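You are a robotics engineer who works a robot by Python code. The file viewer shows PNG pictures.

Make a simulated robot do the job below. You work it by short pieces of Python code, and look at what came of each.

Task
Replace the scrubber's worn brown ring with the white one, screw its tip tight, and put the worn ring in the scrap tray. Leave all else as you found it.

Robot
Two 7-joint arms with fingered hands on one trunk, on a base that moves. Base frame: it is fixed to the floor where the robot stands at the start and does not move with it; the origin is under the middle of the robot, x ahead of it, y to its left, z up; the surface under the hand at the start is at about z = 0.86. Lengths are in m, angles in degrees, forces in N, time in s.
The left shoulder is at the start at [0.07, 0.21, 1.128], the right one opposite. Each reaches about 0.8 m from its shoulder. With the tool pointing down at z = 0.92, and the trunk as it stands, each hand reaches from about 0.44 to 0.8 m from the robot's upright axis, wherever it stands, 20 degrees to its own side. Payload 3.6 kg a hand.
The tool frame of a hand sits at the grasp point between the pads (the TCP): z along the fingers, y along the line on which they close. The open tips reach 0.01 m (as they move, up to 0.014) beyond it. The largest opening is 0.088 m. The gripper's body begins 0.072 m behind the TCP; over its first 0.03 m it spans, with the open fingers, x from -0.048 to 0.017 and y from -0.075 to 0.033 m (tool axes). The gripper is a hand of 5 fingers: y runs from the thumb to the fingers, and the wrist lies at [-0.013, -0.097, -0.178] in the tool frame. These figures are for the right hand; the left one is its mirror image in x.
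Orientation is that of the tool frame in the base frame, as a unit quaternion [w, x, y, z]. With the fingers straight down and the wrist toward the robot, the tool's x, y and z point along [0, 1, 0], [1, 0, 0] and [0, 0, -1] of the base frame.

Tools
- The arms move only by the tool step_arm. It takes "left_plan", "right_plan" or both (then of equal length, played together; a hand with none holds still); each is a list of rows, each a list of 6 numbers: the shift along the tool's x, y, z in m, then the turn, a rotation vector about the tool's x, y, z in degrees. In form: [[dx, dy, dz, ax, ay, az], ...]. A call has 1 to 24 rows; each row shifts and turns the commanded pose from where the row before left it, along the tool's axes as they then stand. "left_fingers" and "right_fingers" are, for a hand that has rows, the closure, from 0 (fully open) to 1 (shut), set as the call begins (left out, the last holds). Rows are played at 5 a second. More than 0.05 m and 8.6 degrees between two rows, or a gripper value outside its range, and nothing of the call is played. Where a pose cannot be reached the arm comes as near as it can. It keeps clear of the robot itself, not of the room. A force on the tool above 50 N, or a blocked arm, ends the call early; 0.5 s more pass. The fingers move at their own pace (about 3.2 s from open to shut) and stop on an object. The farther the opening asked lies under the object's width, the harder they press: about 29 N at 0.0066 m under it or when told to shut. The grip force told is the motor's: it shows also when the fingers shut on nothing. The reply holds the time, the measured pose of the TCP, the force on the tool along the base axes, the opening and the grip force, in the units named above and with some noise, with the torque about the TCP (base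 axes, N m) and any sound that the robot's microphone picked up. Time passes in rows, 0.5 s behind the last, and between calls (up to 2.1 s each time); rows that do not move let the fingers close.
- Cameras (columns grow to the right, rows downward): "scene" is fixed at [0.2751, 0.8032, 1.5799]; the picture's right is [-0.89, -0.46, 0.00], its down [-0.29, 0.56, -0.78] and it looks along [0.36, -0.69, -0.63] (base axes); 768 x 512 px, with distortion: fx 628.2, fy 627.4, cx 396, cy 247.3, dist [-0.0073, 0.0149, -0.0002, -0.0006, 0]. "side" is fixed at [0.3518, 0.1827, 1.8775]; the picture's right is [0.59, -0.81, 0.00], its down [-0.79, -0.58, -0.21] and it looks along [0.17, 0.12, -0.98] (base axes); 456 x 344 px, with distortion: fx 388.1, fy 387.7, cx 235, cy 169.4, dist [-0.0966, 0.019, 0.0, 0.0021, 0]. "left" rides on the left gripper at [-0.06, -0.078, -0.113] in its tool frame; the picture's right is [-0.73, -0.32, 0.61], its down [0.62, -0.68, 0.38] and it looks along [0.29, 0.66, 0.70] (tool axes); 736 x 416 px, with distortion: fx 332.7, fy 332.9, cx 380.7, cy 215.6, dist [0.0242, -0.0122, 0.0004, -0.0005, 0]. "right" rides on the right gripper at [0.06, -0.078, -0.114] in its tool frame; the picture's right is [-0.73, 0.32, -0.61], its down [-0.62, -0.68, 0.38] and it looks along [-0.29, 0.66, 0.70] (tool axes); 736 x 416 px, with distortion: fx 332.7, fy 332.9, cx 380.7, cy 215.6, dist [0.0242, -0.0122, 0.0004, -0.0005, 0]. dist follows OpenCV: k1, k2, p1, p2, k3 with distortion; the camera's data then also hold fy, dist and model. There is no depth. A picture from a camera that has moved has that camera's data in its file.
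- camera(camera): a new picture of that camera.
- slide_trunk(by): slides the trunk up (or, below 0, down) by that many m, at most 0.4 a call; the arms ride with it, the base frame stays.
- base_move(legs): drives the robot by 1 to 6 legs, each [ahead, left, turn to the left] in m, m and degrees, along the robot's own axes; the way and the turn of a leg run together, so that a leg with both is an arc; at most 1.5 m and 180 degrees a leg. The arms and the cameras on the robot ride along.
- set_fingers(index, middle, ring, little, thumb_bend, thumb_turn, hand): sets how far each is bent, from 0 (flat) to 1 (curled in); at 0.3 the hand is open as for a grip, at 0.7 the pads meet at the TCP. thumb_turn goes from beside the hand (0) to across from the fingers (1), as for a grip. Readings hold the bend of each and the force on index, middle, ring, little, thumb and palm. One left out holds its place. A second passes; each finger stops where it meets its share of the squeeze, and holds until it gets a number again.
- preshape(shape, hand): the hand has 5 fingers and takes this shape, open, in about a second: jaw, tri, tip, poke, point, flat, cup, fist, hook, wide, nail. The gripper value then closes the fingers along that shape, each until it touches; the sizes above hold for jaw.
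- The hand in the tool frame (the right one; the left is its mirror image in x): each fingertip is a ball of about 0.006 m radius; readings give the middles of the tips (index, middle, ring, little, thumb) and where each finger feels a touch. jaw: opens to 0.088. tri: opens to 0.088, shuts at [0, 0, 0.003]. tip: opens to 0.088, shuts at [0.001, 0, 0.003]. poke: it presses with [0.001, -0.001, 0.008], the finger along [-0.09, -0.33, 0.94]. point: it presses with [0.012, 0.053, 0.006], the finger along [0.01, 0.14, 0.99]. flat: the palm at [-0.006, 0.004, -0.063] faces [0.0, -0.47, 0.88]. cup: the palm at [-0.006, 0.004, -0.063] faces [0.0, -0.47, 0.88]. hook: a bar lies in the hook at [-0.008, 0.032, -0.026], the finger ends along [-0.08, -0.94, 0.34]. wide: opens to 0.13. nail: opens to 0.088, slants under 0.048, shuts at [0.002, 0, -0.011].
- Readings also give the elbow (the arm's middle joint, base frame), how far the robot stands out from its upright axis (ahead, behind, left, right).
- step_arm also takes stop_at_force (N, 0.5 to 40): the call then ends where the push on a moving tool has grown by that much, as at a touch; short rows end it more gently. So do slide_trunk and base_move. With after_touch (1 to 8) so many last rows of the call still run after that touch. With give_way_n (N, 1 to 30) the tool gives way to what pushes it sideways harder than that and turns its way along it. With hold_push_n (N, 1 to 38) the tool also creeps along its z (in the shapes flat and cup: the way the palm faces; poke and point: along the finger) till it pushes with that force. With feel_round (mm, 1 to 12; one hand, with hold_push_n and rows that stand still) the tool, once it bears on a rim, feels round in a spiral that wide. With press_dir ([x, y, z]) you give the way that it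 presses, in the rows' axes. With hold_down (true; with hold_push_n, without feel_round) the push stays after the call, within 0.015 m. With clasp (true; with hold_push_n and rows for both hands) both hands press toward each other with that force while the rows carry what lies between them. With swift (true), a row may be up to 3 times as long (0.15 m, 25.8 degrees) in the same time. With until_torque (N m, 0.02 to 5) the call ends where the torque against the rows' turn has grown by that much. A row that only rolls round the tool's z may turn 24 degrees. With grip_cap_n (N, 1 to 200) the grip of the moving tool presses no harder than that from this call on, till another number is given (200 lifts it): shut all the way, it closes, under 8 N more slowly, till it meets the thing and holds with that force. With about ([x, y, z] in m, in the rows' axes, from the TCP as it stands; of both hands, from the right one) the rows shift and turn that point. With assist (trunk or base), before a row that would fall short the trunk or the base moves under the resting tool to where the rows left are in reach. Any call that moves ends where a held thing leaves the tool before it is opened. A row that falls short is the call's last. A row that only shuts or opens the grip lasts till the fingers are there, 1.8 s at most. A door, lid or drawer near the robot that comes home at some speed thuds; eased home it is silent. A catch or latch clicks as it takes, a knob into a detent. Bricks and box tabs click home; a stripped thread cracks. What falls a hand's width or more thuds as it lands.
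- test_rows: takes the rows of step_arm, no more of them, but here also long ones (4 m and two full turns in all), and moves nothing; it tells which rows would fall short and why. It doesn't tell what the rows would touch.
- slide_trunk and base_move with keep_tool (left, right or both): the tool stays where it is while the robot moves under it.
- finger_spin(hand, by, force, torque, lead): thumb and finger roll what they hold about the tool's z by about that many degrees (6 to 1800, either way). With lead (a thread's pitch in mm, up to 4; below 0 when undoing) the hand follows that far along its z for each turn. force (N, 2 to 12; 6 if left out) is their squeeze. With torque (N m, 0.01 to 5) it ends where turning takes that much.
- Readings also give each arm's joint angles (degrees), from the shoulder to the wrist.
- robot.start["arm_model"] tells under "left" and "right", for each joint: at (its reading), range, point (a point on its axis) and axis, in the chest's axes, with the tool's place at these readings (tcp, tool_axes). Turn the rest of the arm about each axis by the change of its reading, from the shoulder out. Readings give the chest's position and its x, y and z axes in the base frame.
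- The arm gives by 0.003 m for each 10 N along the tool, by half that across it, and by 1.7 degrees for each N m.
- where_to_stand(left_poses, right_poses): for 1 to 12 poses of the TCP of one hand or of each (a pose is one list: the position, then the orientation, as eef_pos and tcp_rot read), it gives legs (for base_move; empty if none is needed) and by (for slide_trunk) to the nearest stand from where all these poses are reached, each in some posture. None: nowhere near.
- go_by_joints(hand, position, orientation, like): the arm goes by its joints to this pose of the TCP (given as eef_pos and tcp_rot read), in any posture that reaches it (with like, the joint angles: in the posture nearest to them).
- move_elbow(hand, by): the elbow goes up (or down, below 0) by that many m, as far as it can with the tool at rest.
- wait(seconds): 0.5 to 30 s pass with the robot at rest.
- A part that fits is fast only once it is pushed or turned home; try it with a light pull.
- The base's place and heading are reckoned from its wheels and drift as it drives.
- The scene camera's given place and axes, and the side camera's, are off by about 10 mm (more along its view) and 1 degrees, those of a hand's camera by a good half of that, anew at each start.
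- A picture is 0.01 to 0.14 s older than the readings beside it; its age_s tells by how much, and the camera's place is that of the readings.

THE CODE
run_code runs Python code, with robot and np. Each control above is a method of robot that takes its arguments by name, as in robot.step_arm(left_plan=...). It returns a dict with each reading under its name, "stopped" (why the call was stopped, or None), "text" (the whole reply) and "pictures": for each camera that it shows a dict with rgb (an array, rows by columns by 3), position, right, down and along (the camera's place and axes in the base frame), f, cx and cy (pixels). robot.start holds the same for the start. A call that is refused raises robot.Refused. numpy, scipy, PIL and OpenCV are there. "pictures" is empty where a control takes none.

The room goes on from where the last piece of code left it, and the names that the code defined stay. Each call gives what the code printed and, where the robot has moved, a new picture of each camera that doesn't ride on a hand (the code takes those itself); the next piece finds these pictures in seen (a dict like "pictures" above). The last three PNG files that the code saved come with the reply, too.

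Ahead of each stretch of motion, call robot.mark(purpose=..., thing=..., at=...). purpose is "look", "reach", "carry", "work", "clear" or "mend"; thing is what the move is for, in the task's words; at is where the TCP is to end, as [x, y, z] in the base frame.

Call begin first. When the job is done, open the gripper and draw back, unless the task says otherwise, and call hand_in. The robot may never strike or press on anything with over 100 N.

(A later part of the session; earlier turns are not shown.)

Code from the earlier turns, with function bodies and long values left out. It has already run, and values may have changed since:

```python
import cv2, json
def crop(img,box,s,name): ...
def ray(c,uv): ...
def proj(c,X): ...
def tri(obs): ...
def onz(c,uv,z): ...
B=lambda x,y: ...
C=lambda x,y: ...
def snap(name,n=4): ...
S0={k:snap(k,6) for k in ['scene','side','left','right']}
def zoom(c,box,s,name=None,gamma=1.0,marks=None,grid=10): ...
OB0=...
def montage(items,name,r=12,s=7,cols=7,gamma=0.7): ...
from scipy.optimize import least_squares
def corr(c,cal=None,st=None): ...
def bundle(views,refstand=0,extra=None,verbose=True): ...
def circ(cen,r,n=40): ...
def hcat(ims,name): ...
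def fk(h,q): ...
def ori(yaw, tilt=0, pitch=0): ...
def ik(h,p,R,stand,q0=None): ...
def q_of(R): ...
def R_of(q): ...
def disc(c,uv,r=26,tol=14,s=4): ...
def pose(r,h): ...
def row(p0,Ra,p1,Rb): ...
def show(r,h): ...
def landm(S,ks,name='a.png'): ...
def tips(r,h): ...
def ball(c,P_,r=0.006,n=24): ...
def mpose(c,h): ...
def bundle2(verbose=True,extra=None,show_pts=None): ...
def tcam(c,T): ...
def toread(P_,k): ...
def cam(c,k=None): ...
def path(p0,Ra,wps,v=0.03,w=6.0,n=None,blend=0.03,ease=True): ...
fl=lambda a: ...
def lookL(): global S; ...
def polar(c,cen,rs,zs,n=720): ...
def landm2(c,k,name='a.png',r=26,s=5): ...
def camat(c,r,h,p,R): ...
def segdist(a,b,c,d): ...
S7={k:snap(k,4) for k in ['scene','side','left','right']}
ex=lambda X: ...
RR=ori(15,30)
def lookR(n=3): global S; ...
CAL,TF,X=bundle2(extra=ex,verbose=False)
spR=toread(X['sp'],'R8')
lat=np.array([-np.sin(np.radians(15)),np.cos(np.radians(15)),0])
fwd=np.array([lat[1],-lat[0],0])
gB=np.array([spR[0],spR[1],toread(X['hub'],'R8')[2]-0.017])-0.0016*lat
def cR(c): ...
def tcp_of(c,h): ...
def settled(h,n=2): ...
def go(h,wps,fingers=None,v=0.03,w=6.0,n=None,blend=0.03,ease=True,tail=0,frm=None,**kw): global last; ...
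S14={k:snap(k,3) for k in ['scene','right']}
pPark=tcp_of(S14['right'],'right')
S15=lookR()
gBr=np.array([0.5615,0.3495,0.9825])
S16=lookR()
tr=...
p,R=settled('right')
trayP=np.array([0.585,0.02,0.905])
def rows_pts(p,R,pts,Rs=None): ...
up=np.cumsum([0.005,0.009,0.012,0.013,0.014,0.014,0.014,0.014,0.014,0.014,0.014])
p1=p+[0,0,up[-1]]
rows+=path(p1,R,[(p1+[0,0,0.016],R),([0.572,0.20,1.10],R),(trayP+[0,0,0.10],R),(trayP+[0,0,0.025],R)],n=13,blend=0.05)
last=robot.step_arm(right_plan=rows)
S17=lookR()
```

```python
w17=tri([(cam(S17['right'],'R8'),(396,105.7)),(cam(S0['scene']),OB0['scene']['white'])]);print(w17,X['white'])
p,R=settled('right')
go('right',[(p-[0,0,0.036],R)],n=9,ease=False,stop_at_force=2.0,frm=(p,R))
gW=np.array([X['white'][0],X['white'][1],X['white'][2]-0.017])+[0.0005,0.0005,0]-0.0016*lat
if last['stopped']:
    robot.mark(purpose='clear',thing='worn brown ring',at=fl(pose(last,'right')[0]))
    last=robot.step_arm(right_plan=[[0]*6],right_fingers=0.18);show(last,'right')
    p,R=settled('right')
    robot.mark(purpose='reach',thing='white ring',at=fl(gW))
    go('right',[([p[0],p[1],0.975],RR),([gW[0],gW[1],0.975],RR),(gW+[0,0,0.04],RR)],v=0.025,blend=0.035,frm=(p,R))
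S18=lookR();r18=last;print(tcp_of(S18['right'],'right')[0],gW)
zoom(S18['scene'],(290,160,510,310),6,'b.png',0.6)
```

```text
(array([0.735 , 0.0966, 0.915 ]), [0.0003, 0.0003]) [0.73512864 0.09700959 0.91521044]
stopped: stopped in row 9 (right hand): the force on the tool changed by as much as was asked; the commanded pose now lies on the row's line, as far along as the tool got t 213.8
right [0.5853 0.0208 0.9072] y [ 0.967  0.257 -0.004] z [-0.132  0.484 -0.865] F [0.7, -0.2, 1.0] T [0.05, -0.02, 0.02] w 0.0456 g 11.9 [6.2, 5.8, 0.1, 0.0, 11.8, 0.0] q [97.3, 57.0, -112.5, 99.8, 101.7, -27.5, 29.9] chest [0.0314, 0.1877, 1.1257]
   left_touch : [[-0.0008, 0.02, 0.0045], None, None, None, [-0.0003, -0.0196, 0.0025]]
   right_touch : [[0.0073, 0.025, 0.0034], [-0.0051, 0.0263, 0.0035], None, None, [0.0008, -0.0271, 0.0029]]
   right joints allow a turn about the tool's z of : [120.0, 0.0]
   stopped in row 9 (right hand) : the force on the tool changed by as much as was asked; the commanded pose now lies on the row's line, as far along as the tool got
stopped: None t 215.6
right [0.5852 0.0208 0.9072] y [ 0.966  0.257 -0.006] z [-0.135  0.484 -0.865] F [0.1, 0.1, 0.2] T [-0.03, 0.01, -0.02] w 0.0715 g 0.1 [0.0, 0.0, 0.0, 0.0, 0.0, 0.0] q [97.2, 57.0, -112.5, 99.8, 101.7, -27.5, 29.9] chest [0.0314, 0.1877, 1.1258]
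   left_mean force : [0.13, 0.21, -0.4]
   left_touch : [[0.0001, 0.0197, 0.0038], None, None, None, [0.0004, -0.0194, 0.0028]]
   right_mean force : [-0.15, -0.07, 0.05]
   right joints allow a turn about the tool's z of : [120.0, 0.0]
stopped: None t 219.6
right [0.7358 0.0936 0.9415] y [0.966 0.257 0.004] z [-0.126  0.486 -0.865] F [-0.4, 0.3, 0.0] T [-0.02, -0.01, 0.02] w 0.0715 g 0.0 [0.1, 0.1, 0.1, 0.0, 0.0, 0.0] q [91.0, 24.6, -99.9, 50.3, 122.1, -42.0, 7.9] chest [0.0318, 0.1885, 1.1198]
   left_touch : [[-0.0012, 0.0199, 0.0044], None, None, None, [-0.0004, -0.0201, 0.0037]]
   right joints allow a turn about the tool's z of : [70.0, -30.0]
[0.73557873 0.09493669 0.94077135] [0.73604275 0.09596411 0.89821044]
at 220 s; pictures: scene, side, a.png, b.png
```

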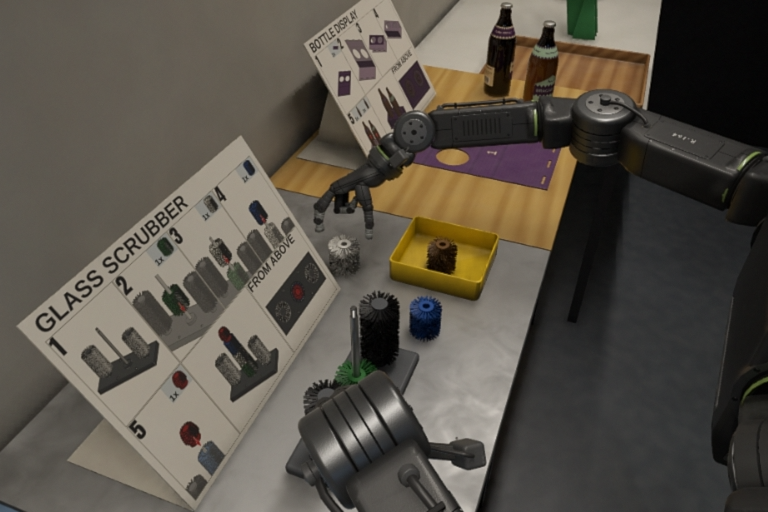

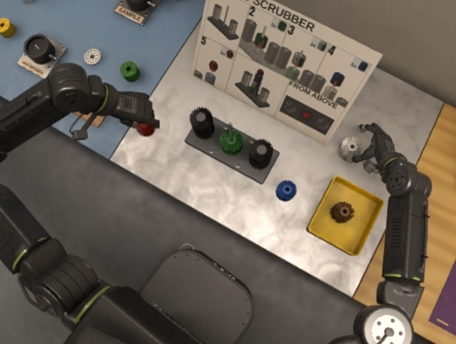

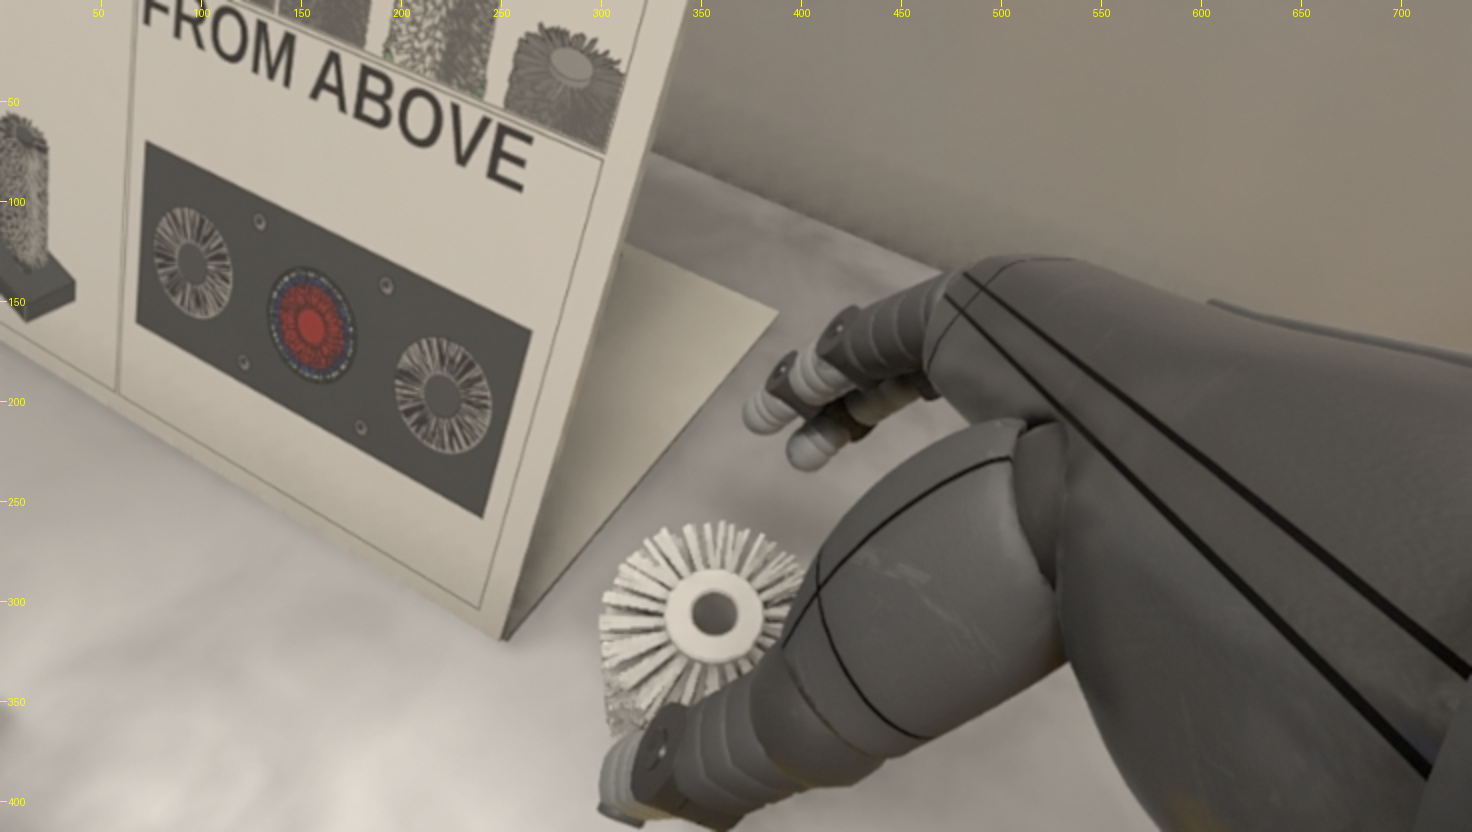

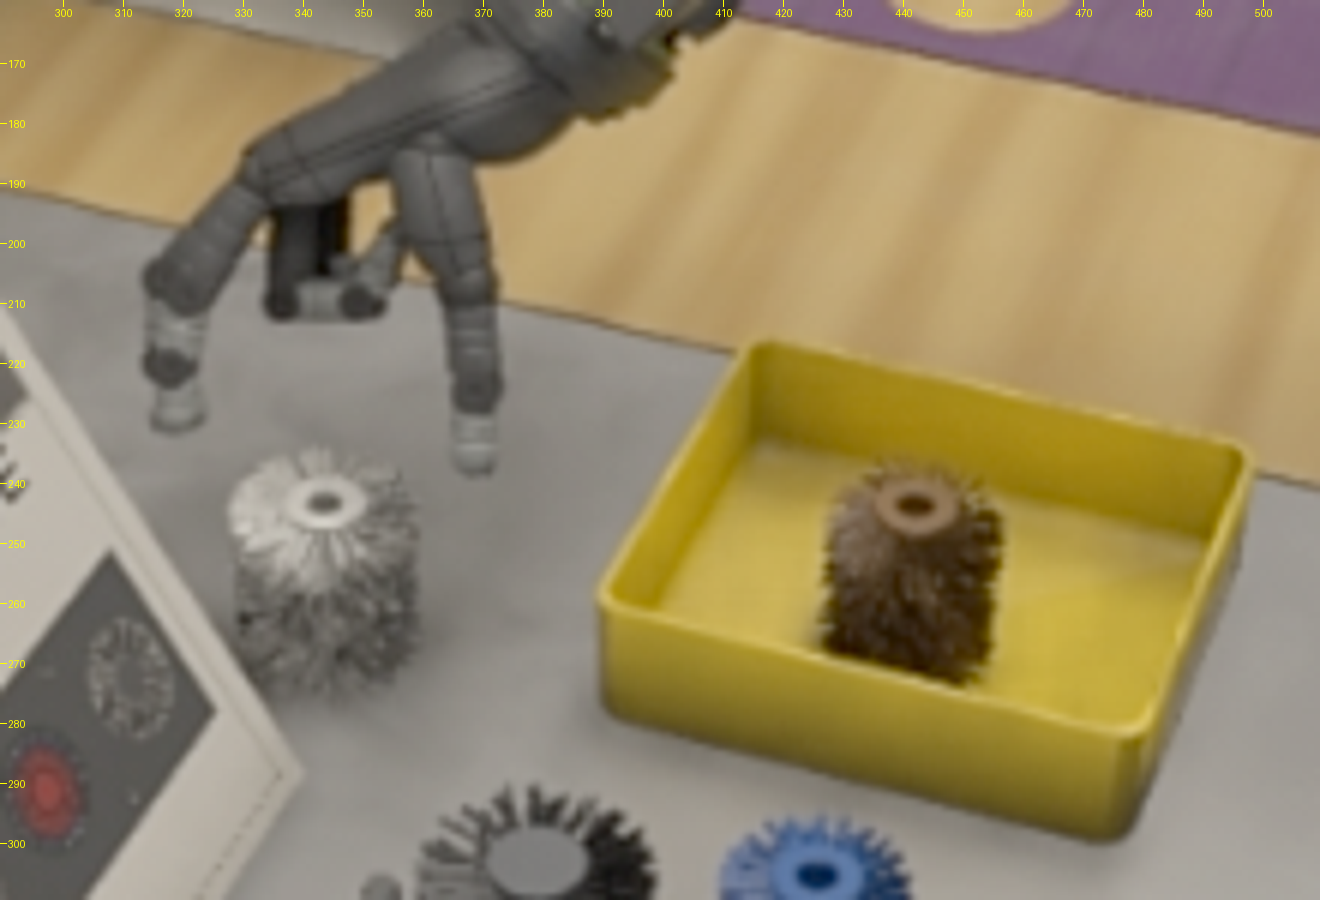

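```python
def hole(c,uv,r=24,s=6):
    W=2*r*s
    A=np.array([[1/s,0,uv[0]-r+0.5/s],[0,1/s,uv[1]-r+0.5/s]])
    a=cv2.warpAffine(c['rgb'],A,(W,W),flags=cv2.INTER_CUBIC|cv2.WARP_INVERSE_MAP).astype(float).mean(2)
    lo=np.median(a[W//2-6:W//2+6,W//2-6:W//2+6]);hi=np.percentile(a,80)
    m=(a<(lo+hi)/2).astype(np.uint8);n,l=cv2.connectedComponents(m);m=(l==l[W//2,W//2]).astype(np.uint8)
    ct=max(cv2.findContours(m,cv2.RETR_EXTERNAL,cv2.CHAIN_APPROX_NONE)[0],key=len)
    (x,y),(a1,a2),an=cv2.fitEllipse(ct)
    return (round(x/s+A[0,2],2),round(y/s+A[1,2],2)),(round(a1/s,1),round(a2/s,1),round(an))
h18=hole(S18['right'],(356,306));print(h18)
c=cam(S18['right'],'R8');wp=toread(onz(c,h18[0],X['white'][2]-0.0005),'R8');print(wp,tri([(c,h18[0]),(cam(S0['scene']),OB0['scene']['white'])]))
gW=np.array([wp[0],wp[1],0.900])-0.0016*lat
go('right',[(gW,RR)],v=0.014)
S19=snap('right',3);h19=hole(S19,(368,260));print(h19)
p,R=tcp_of(S19,'right');d=toread(onz(cam(S19,'R8'),h19[0],X['white'][2]-0.0005),'R8')-p;print(p,d@fwd,d@lat,d[2])
if abs(d@lat-0.0016)<0.002 and abs(d@fwd)<0.004:
    last=robot.step_arm(right_plan=[[0]*6],right_fingers=1.0);show(last,'right')
S20=lookR();r20=last;h20=hole(S20['right'],h19[0]);print(h20,tcp_of(S20['right'],'right')[0])
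hcat([zoom(S19,(290,200,440,380),4,None,0.8),zoom(S20['right'],(290,200,440,380),4,None,0.8)],'a.png')
hcat([zoom(S18['scene'],(310,215,380,290),9,None,0.6),zoom(S20['scene'],(310,215,380,290),9,None,0.6)],'b.png')
```

```text
((np.float64(356.85), np.float64(306.5)), (22.2, 23.3, 105))
[0.73541266 0.09716854 0.91536681] (array([0.7348, 0.0964, 0.915 ]), [0.0004, 0.0004])
stopped: None t 221.0
right [0.7353 0.0971 0.8997] y [0.967 0.255 0.003] z [-0.125  0.486 -0.865] F [0.2, 0.1, -0.3] T [0.01, -0.01, 0.0] w 0.0715 g 0.0 [0.1, 0.0, 0.0, 0.1, 0.0, 0.0] q [85.1, 23.2, -97.9, 47.4, 121.6, -39.1, 4.0] chest [0.0318, 0.188, 1.1276]
   left_touch : [[-0.0019, 0.0197, 0.0042], None, None, None, [-0.0003, -0.02, 0.0031]]
   right joints allow a turn about the tool's z of : [60.0, -20.0]
((np.float64(370.08), np.float64(259.58)), (24.3, 29.7, 102))
[0.73526734 0.0955316  0.89765703] -0.0008008401340477915 0.001077628678803841 0.017712282483497876
stopped: None t 223.0
right [0.7352 0.0973 0.8998] y [0.967 0.254 0.004] z [-0.124  0.485 -0.865] F [-0.7, 0.4, 0.5] T [0.0, 0.01, -0.01] w 0.0465 g 12.4 [5.7, 5.7, 0.1, 0.0, 11.2, 0.0] q [85.1, 23.2, -98.0, 47.4, 121.5, -39.1, 4.0] chest [0.0318, 0.188, 1.1276]
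   left_mean force : [-0.08, -0.1, -0.07]
   left_touch : [[-0.001, 0.0191, 0.0044], None, None, None, [0.0002, -0.0198, 0.0031]]
   right_mean force : [-0.06, -0.34, -0.15]
   right_touch : [[0.0057, 0.0241, 0.0033], [-0.0075, 0.0235, 0.0038], None, None, [-0.0004, -0.028, 0.0029]]
   right joints allow a turn about the tool's z of : [60.0, -20.0]
((np.float64(370.46), np.float64(265.18)), (25.2, 30.0, 105)) [0.73514298 0.09575761 0.89772852]
at 223 s; pictures: scene, side, a.png, b.png
```

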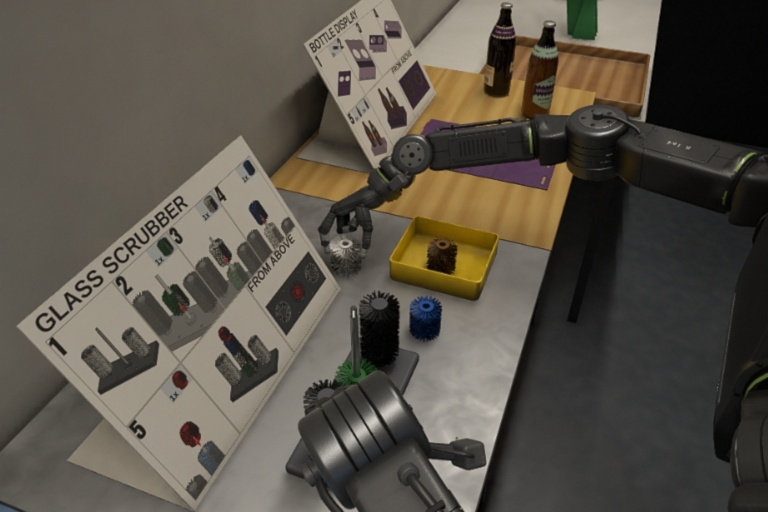

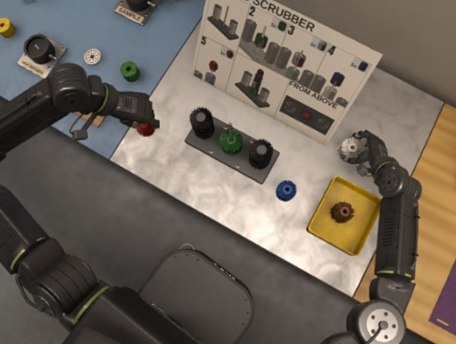

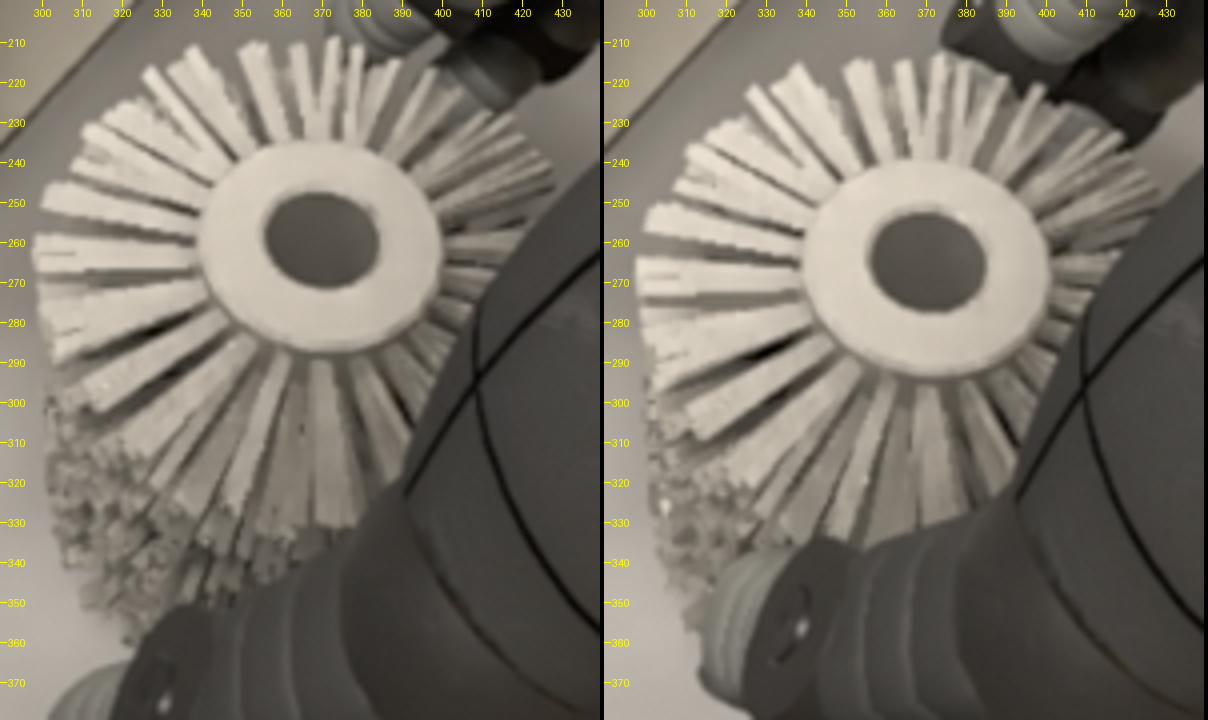

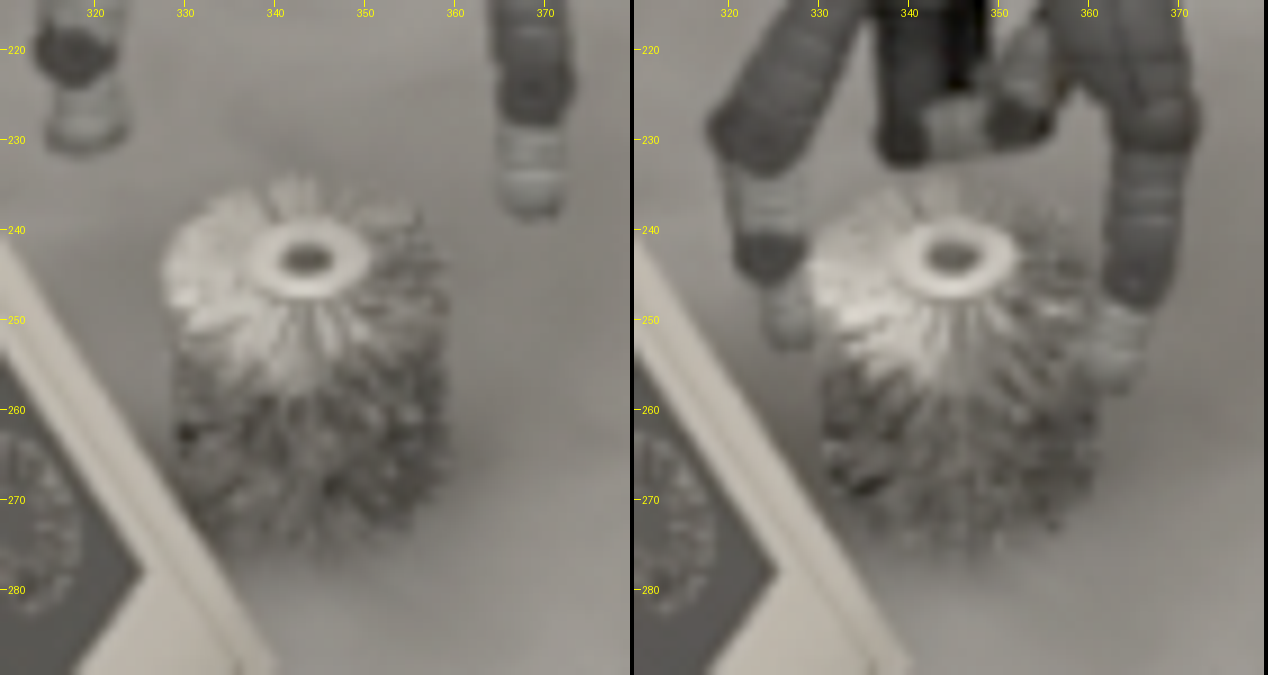

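```python
p,R=tcp_of(S20['right'],'right');RWh=R.copy()
dW=toread(onz(cam(S20['right'],'R8'),h20[0],X['white'][2]-0.001),'R8')-p;print(dW)
tgt=spR+[0,0,0.055+0.010]-dW;print(tgt)
robot.mark(purpose='carry',thing='white ring',at=fl([tgt[0],tgt[1],0.98]))
go('right',[(p+[0,0,0.05],R),([0.67,0.13,1.06],R),(tgt+[0.005,-0.015,0.03],R),(tgt,R)],v=0.028,blend=0.05,frm=(p,R))
S21=lookR();r21=last;h21=hole(S21['right'],h20[0]);print(h21,tcp_of(S21['right'],'right')[0])
landm2(S21['right'],'R8','c.png')
```

```text
[-0.00262555 -0.00049789  0.0171443 ]
[0.56372301 0.3518088  1.11040474]
stopped: None t 227.9
right [0.5647 0.3524 1.112 ] y [0.966 0.258 0.001] z [-0.128  0.483 -0.866] F [0.1, 0.7, 0.3] T [0.01, 0.03, 0.03] w 0.0449 g 11.9 [6.0, 6.0, 0.0, 0.1, 11.8, 0.1] q [125.5, 6.0, -112.3, 83.3, 105.4, -36.5, 74.8] chest [0.0311, 0.1885, 1.1262]
   left_touch : [[0.0011, 0.0193, 0.0043], None, None, None, [-0.0002, -0.0218, 0.0024]]
   right_touch : [[0.006, 0.0236, 0.0028], [-0.007, 0.0233, 0.0031], None, None, [-0.0002, -0.0283, 0.0018]]
   right joints allow a turn about the tool's z of : [60.0, -100.0]
((np.float64(371.32), np.float64(264.69)), (25.5, 29.7, 109)) [0.56292191 0.35076976 1.11000325]
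bL [245.1 309.8]
cBL [252.4 231.2]
cBR [567.7 403.9]
hub [350.9 338. ]
sp [352.9 329.3]
tip [359.4 302.4]
white [657.7 407.1]
at 228 s; pictures: scene, side, a.png, b.png, c.png
```

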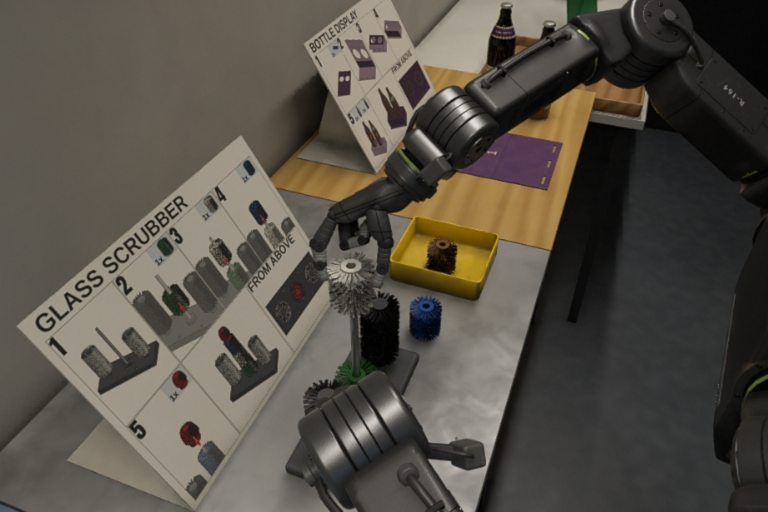

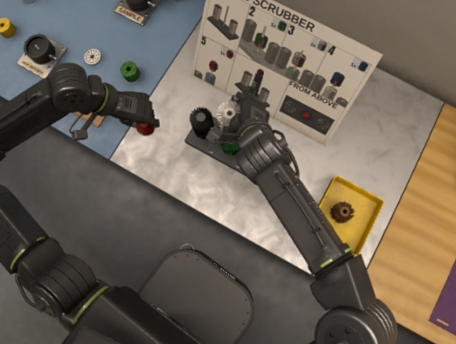

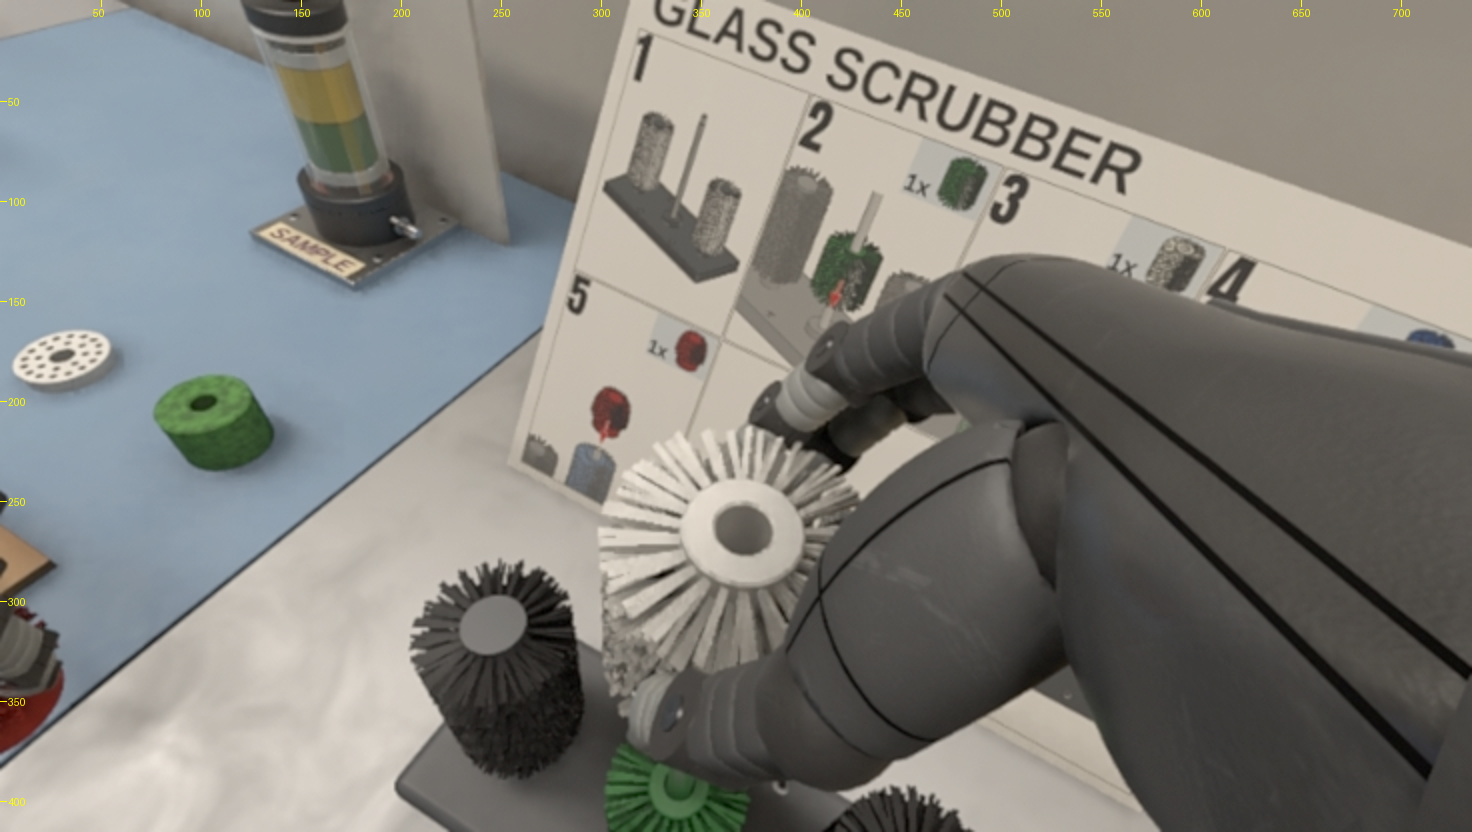

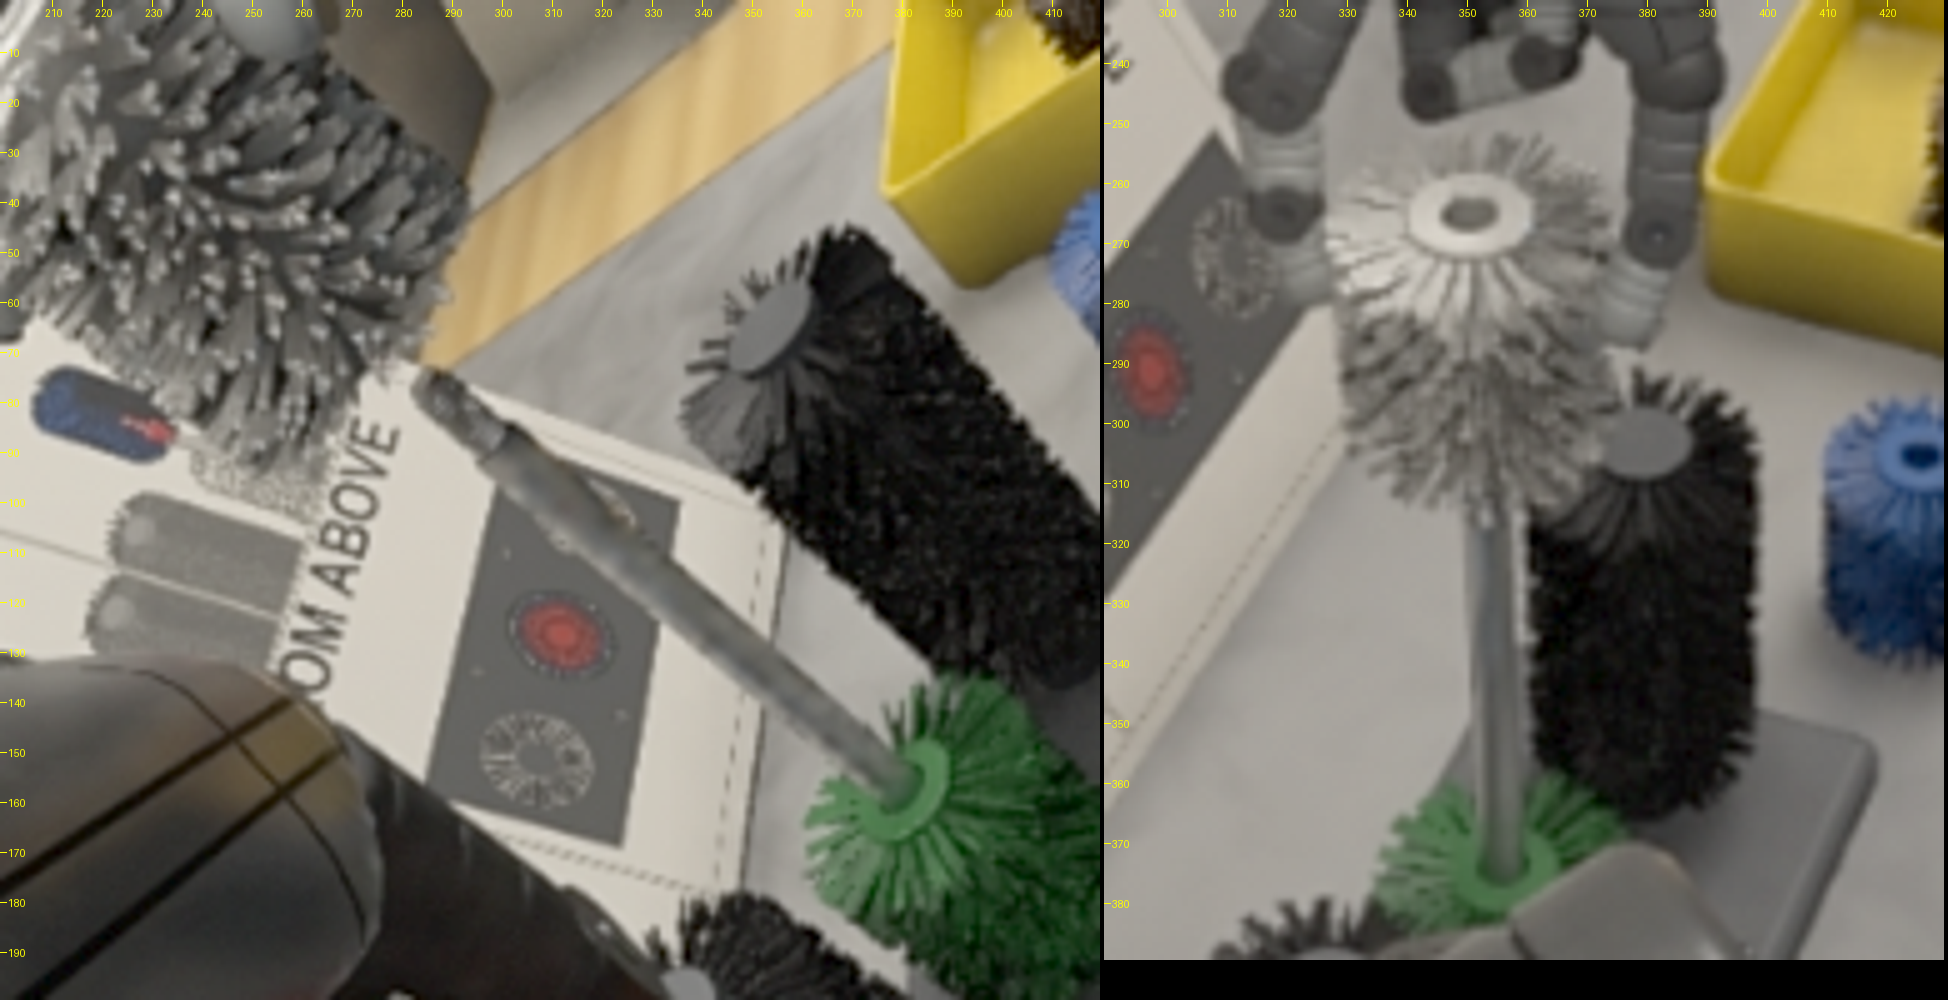

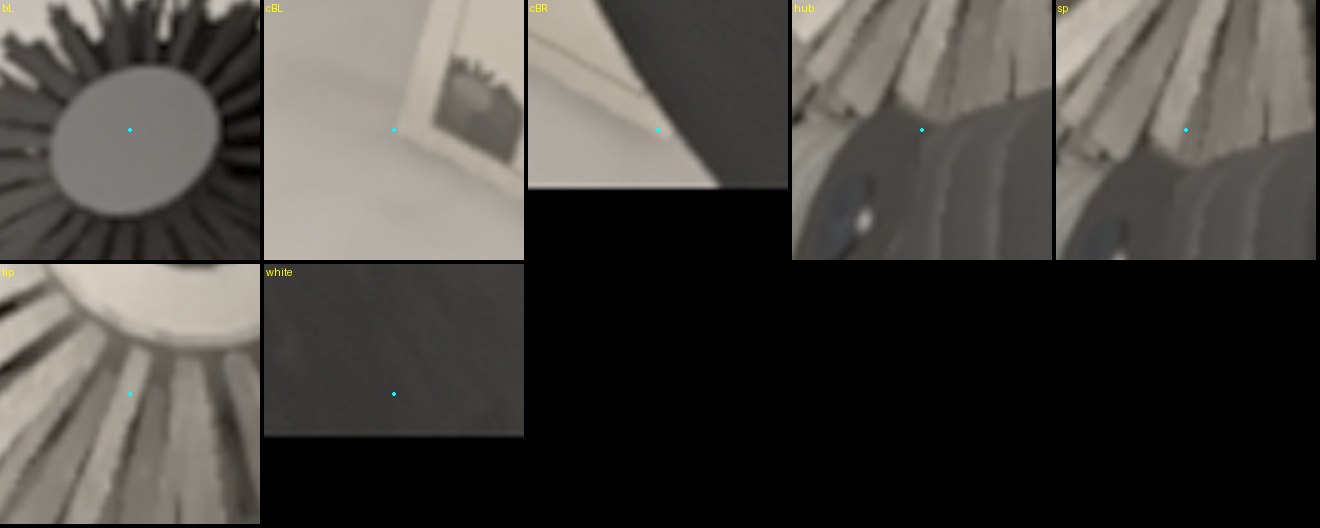

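```python
def refit(c,k,obs,sp_=0.0012,sa=0.002):
    c0=cam(c,k);ns=list(obs)
    def mk(e):
        Q=cv2.Rodrigues(e[3:])[0];return tcam(c0,(Q,c0['position']+e[:3]-Q@c0['position']))
    s=least_squares(lambda e:np.r_[((proj(mk(e),[X[n] for n in ns])-np.array([obs[n] for n in ns]))/0.3).ravel(),e[:3]/sp_,e[3:]/sa],np.zeros(6),x_scale=0.01)
    print('refit',(s.x[:3]*1000).round(1),np.degrees(s.x[3:]).round(2),round(s.cost,1));return mk(s.x)
cr=refit(S21['right'],'R8',{'bL':disc(S21['right'],(246,312))[0],'cBL':(252.8,232.5)})
hs=hole(S21['scene'],(350.5,265),r=8);print(hs)
top,e=tri([(cr,h21[0]),(cam(S21['scene']),hs[0])]);print(top,e,'offset',(top-X['sp']).round(4))
cl=cam(S7['left'],'L7')
mk=np.vstack([circ(top-[0,0,dz],0.0255,48) for dz in (0.004,0.028,0.052)]+[[top-[0,0,z] for z in np.arange(0,0.16,0.005)]])
hcat([zoom(S21['left'],(180,0,340,130),6,None,0.7,proj(cl,mk)),zoom(S21['scene'],(315,245,390,340),9,None,0.7,proj(cam(S21['scene']),mk))],'a.png')
```

```text
refit [0.5 1.  0.6] [ 0.05 -0.03 -0.  ] 0.7
((np.float64(350.55), np.float64(265.14)), (6.0, 9.9, 87))
[0.5614 0.3507 1.1272] [0.0003, 0.0003] offset [ 0.0006 -0.0001  0.0651]
at 228 s; pictures: a.png
```

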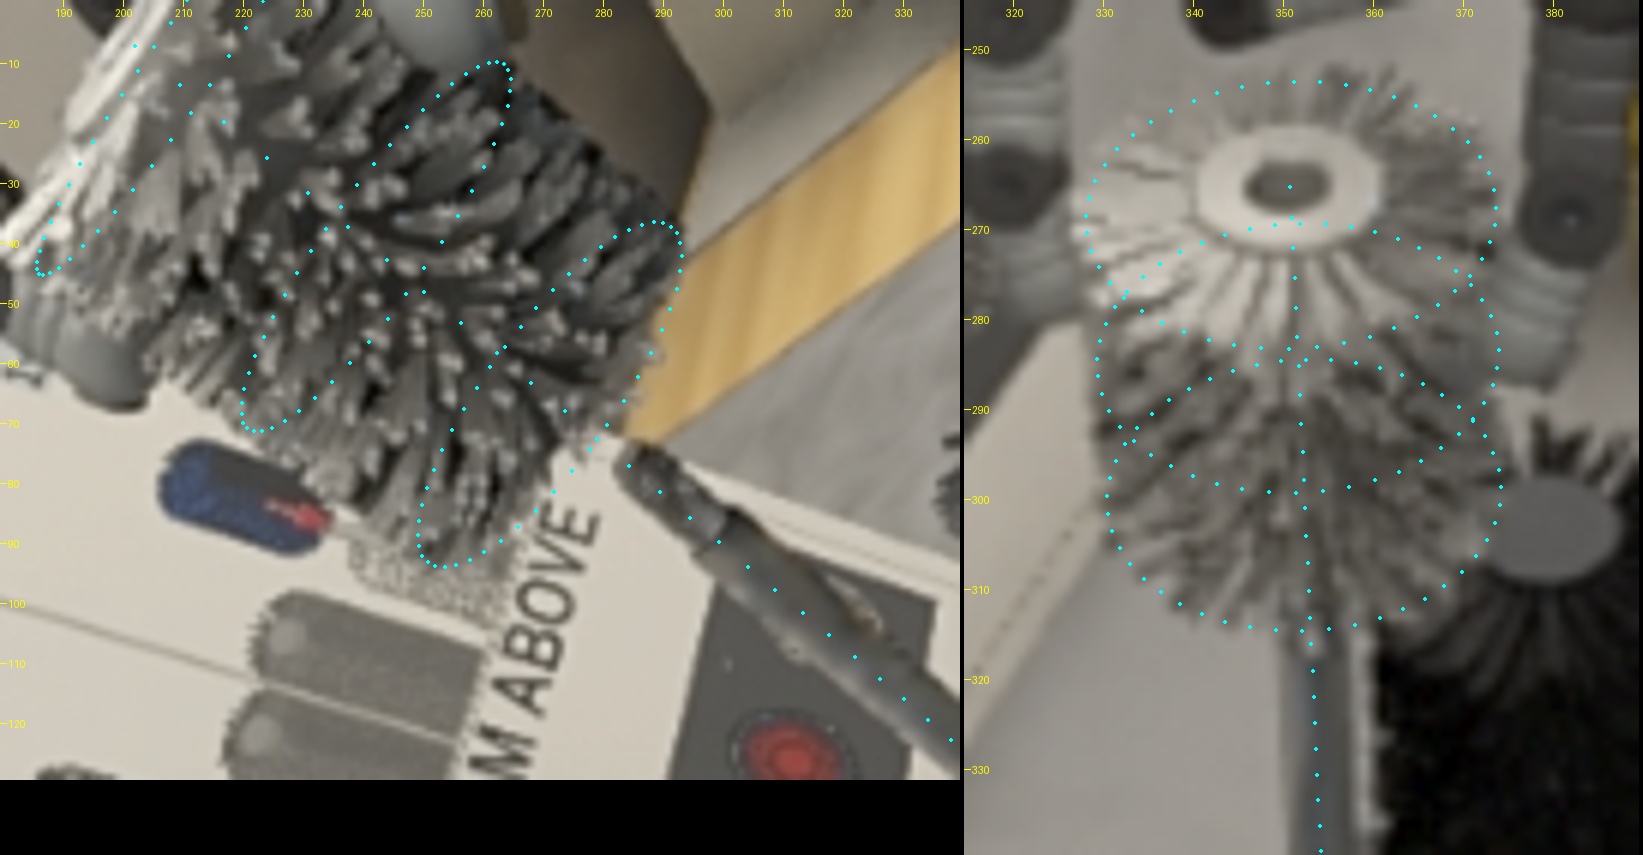

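```python
p,R=settled('right')
go('right',[(p+[-0.0005,0,-0.008],R),(p+[-0.0005,0,-0.131],R)],n=24,ease=False,blend=0.002,stop_at_force=3.0,frm=(p,R))
S22=lookR();r22=last;print(tcp_of(S22['right'],'right')[0])
```

```text
stopped: stopped in row 21 (right hand): the force on the tool changed by as much as was asked; the commanded pose now lies on the row's line, as far along as the tool got t 232.9
right [0.564  0.352  1.0098] y [ 0.966  0.258 -0.002] z [-0.13   0.48  -0.867] F [-0.5, -2.2, -2.0] T [-0.02, -0.01, 0.01] w 0.045 g 12.1 [5.2, 5.7, 0.0, 0.0, 11.7, 0.0] q [115.9, 5.1, -116.7, 88.4, 83.2, -29.9, 91.7] chest [0.0315, 0.1878, 1.1277]
   left_touch : [[0.0008, 0.0193, 0.0032], None, None, None, [0.002, -0.0211, 0.003]]
   right_touch : [[0.0054, 0.0236, 0.0017], [-0.0072, 0.0226, 0.003], None, None, [-0.0001, -0.0292, 0.0014]]
   right joints allow a turn about the tool's z of : [80.0, -20.0]
   stopped in row 21 (right hand) : the force on the tool changed by as much as was asked; the commanded pose now lies on the row's line, as far along as the tool got
[0.56271592 0.35268068 1.00801354]
at 233 s; pictures: scene, side, a.png, b.png
```

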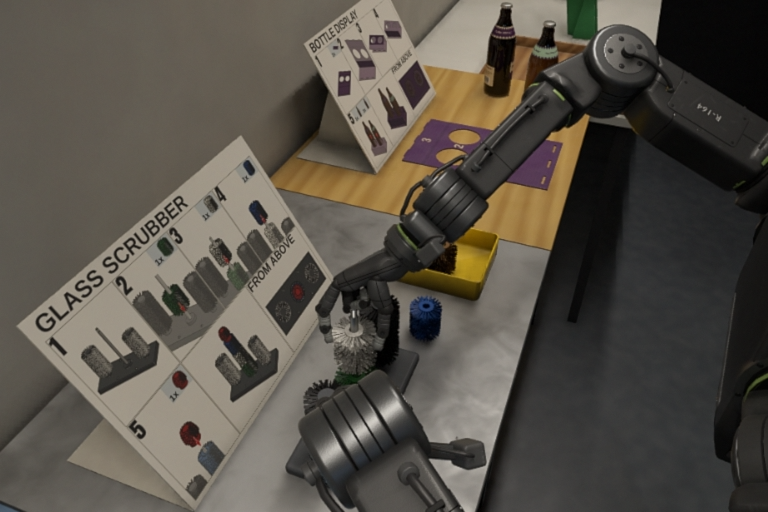

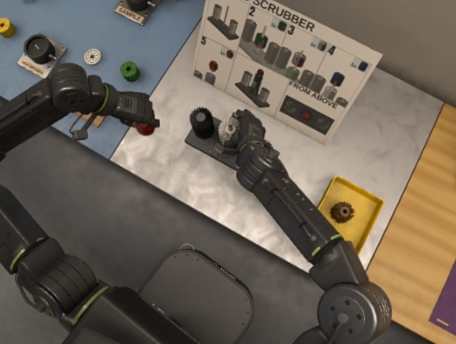

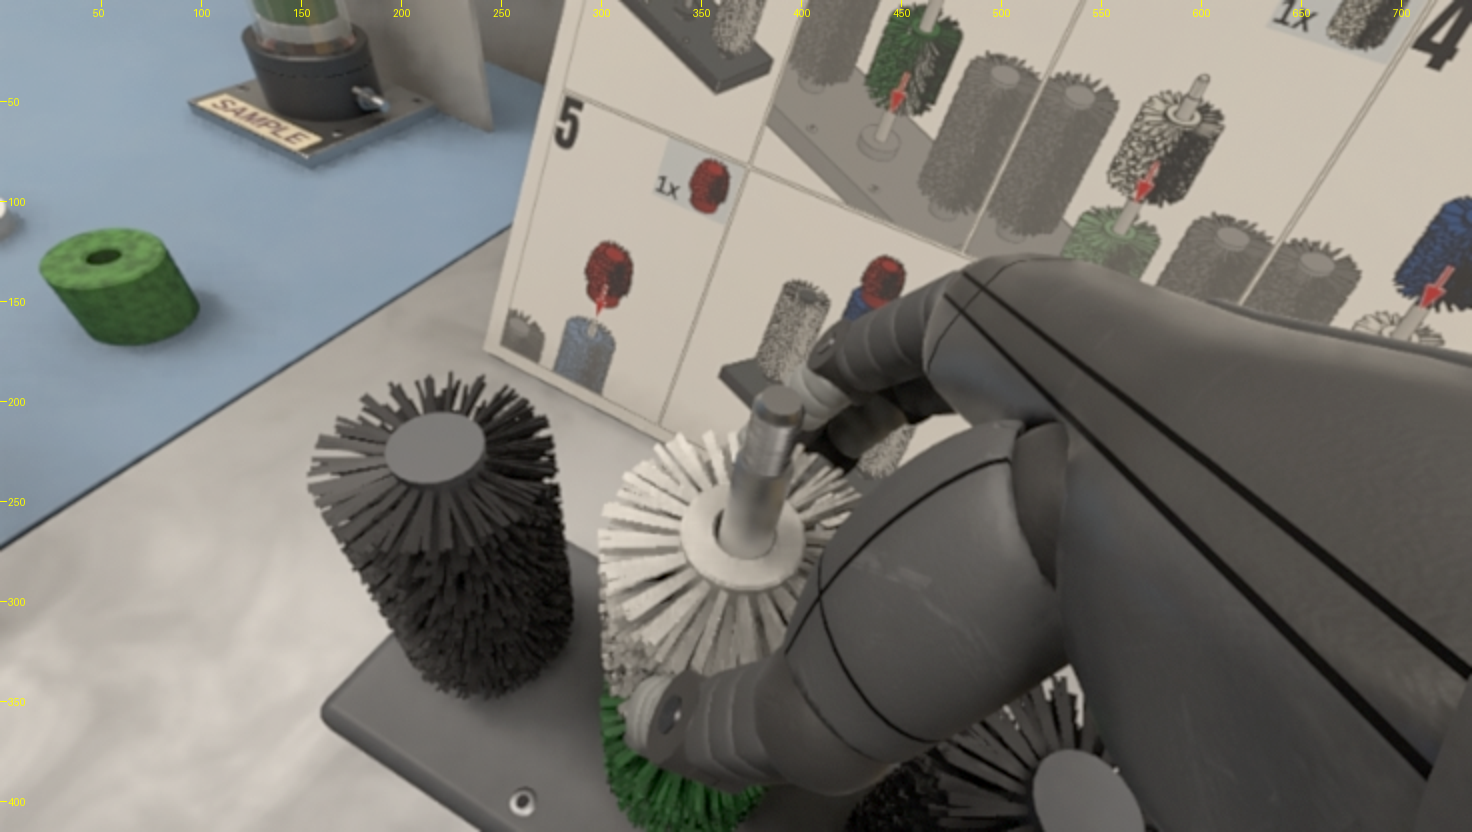

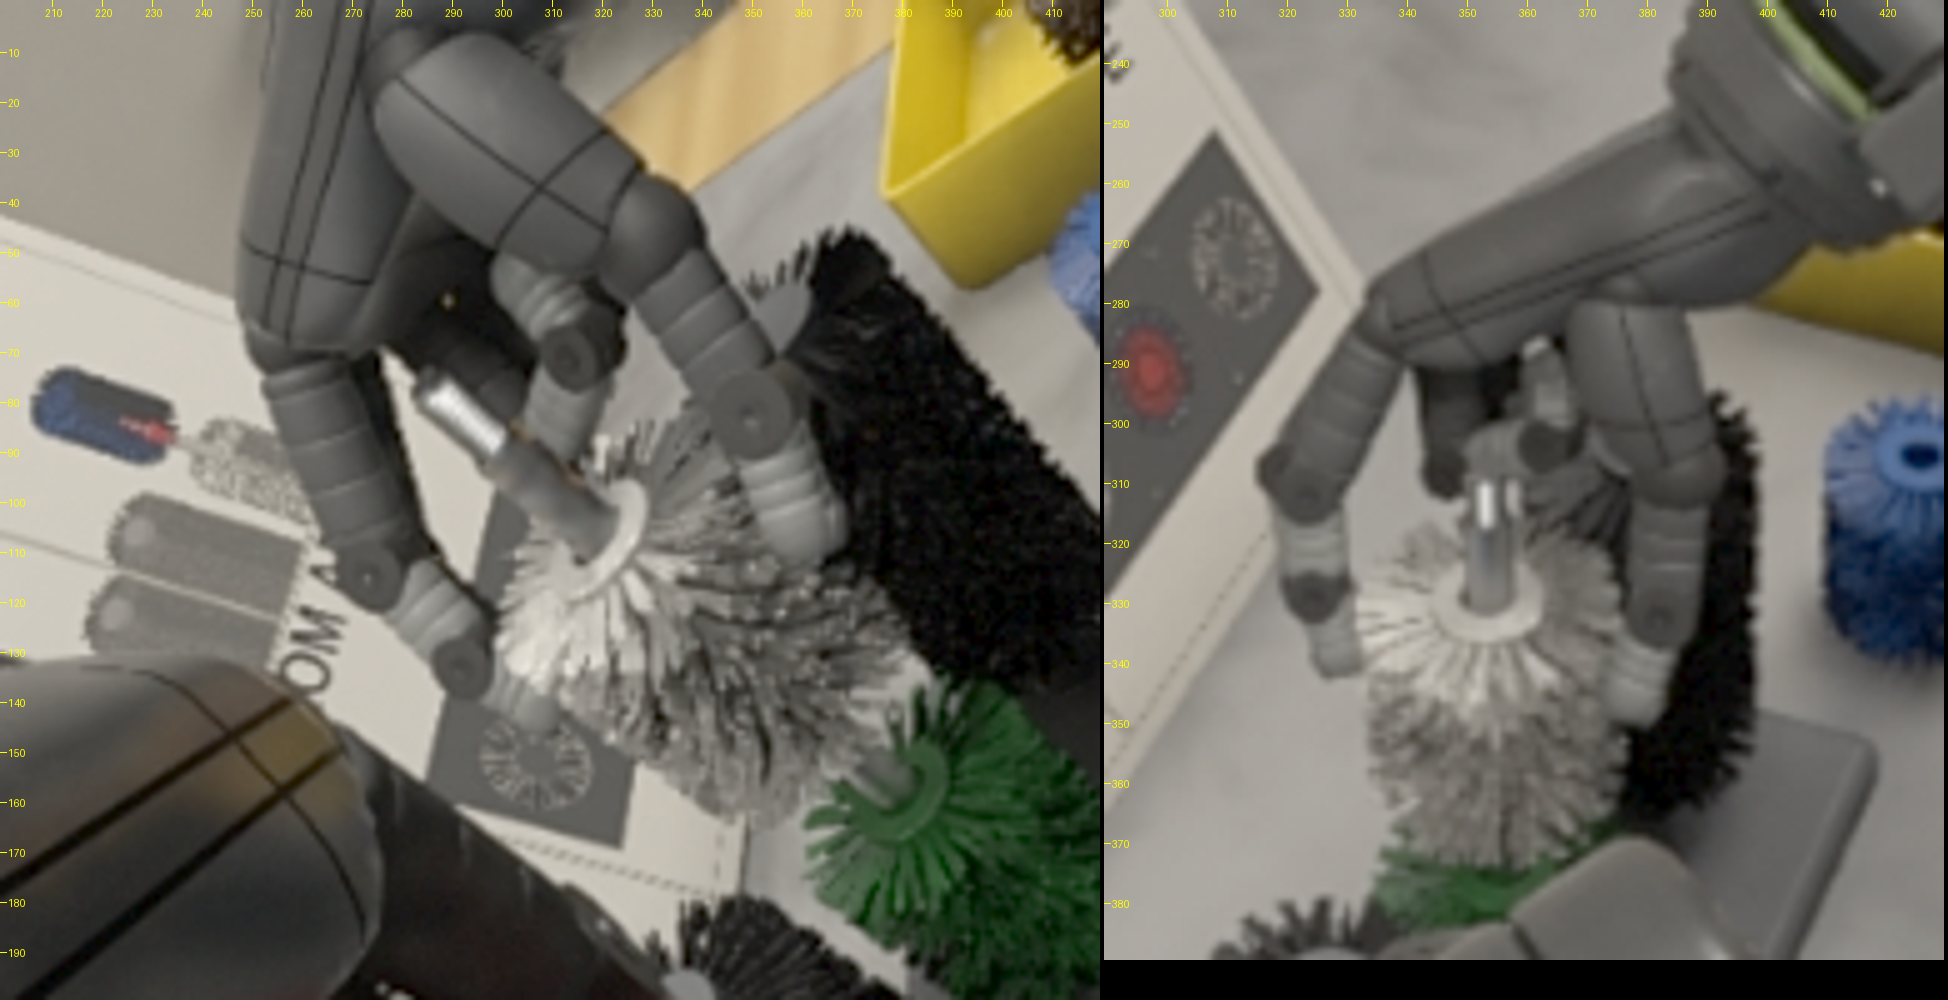

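```python
p,R=settled('right')
go('right',[(p+[-0.0002,-0.0012,-0.005],R),(p+[-0.0002,-0.0012,-0.030],R)],n=6,ease=False,blend=0.002,stop_at_force=5.0,frm=(p,R))
S23=lookR();r23=last;print(tcp_of(S23['right'],'right')[0])
```

```text
stopped: None t 234.6
right [0.5636 0.3515 0.9807] y [0.966 0.257 0.001] z [-0.128  0.483 -0.866] F [1.3, -1.4, 1.1] T [0.0, -0.01, 0.01] w 0.0446 g 12.3 [5.8, 6.7, 0.0, 0.0, 12.0, 0.0] q [110.6, 5.8, -115.4, 89.0, 74.6, -31.0, 95.9] chest [0.0317, 0.1882, 1.1279]
   left_touch : [[0.0007, 0.0192, 0.003], None, None, None, [0.0014, -0.0214, 0.003]]
   right_touch : [[0.0058, 0.0239, 0.0022], [-0.0061, 0.0242, 0.0027], None, None, [0.0005, -0.0285, 0.0025]]
   right joints allow a turn about the tool's z of : [80.0, -20.0]
[0.56317156 0.35220505 0.9803934 ]
at 235 s; pictures: scene, side, a.png, b.png
```

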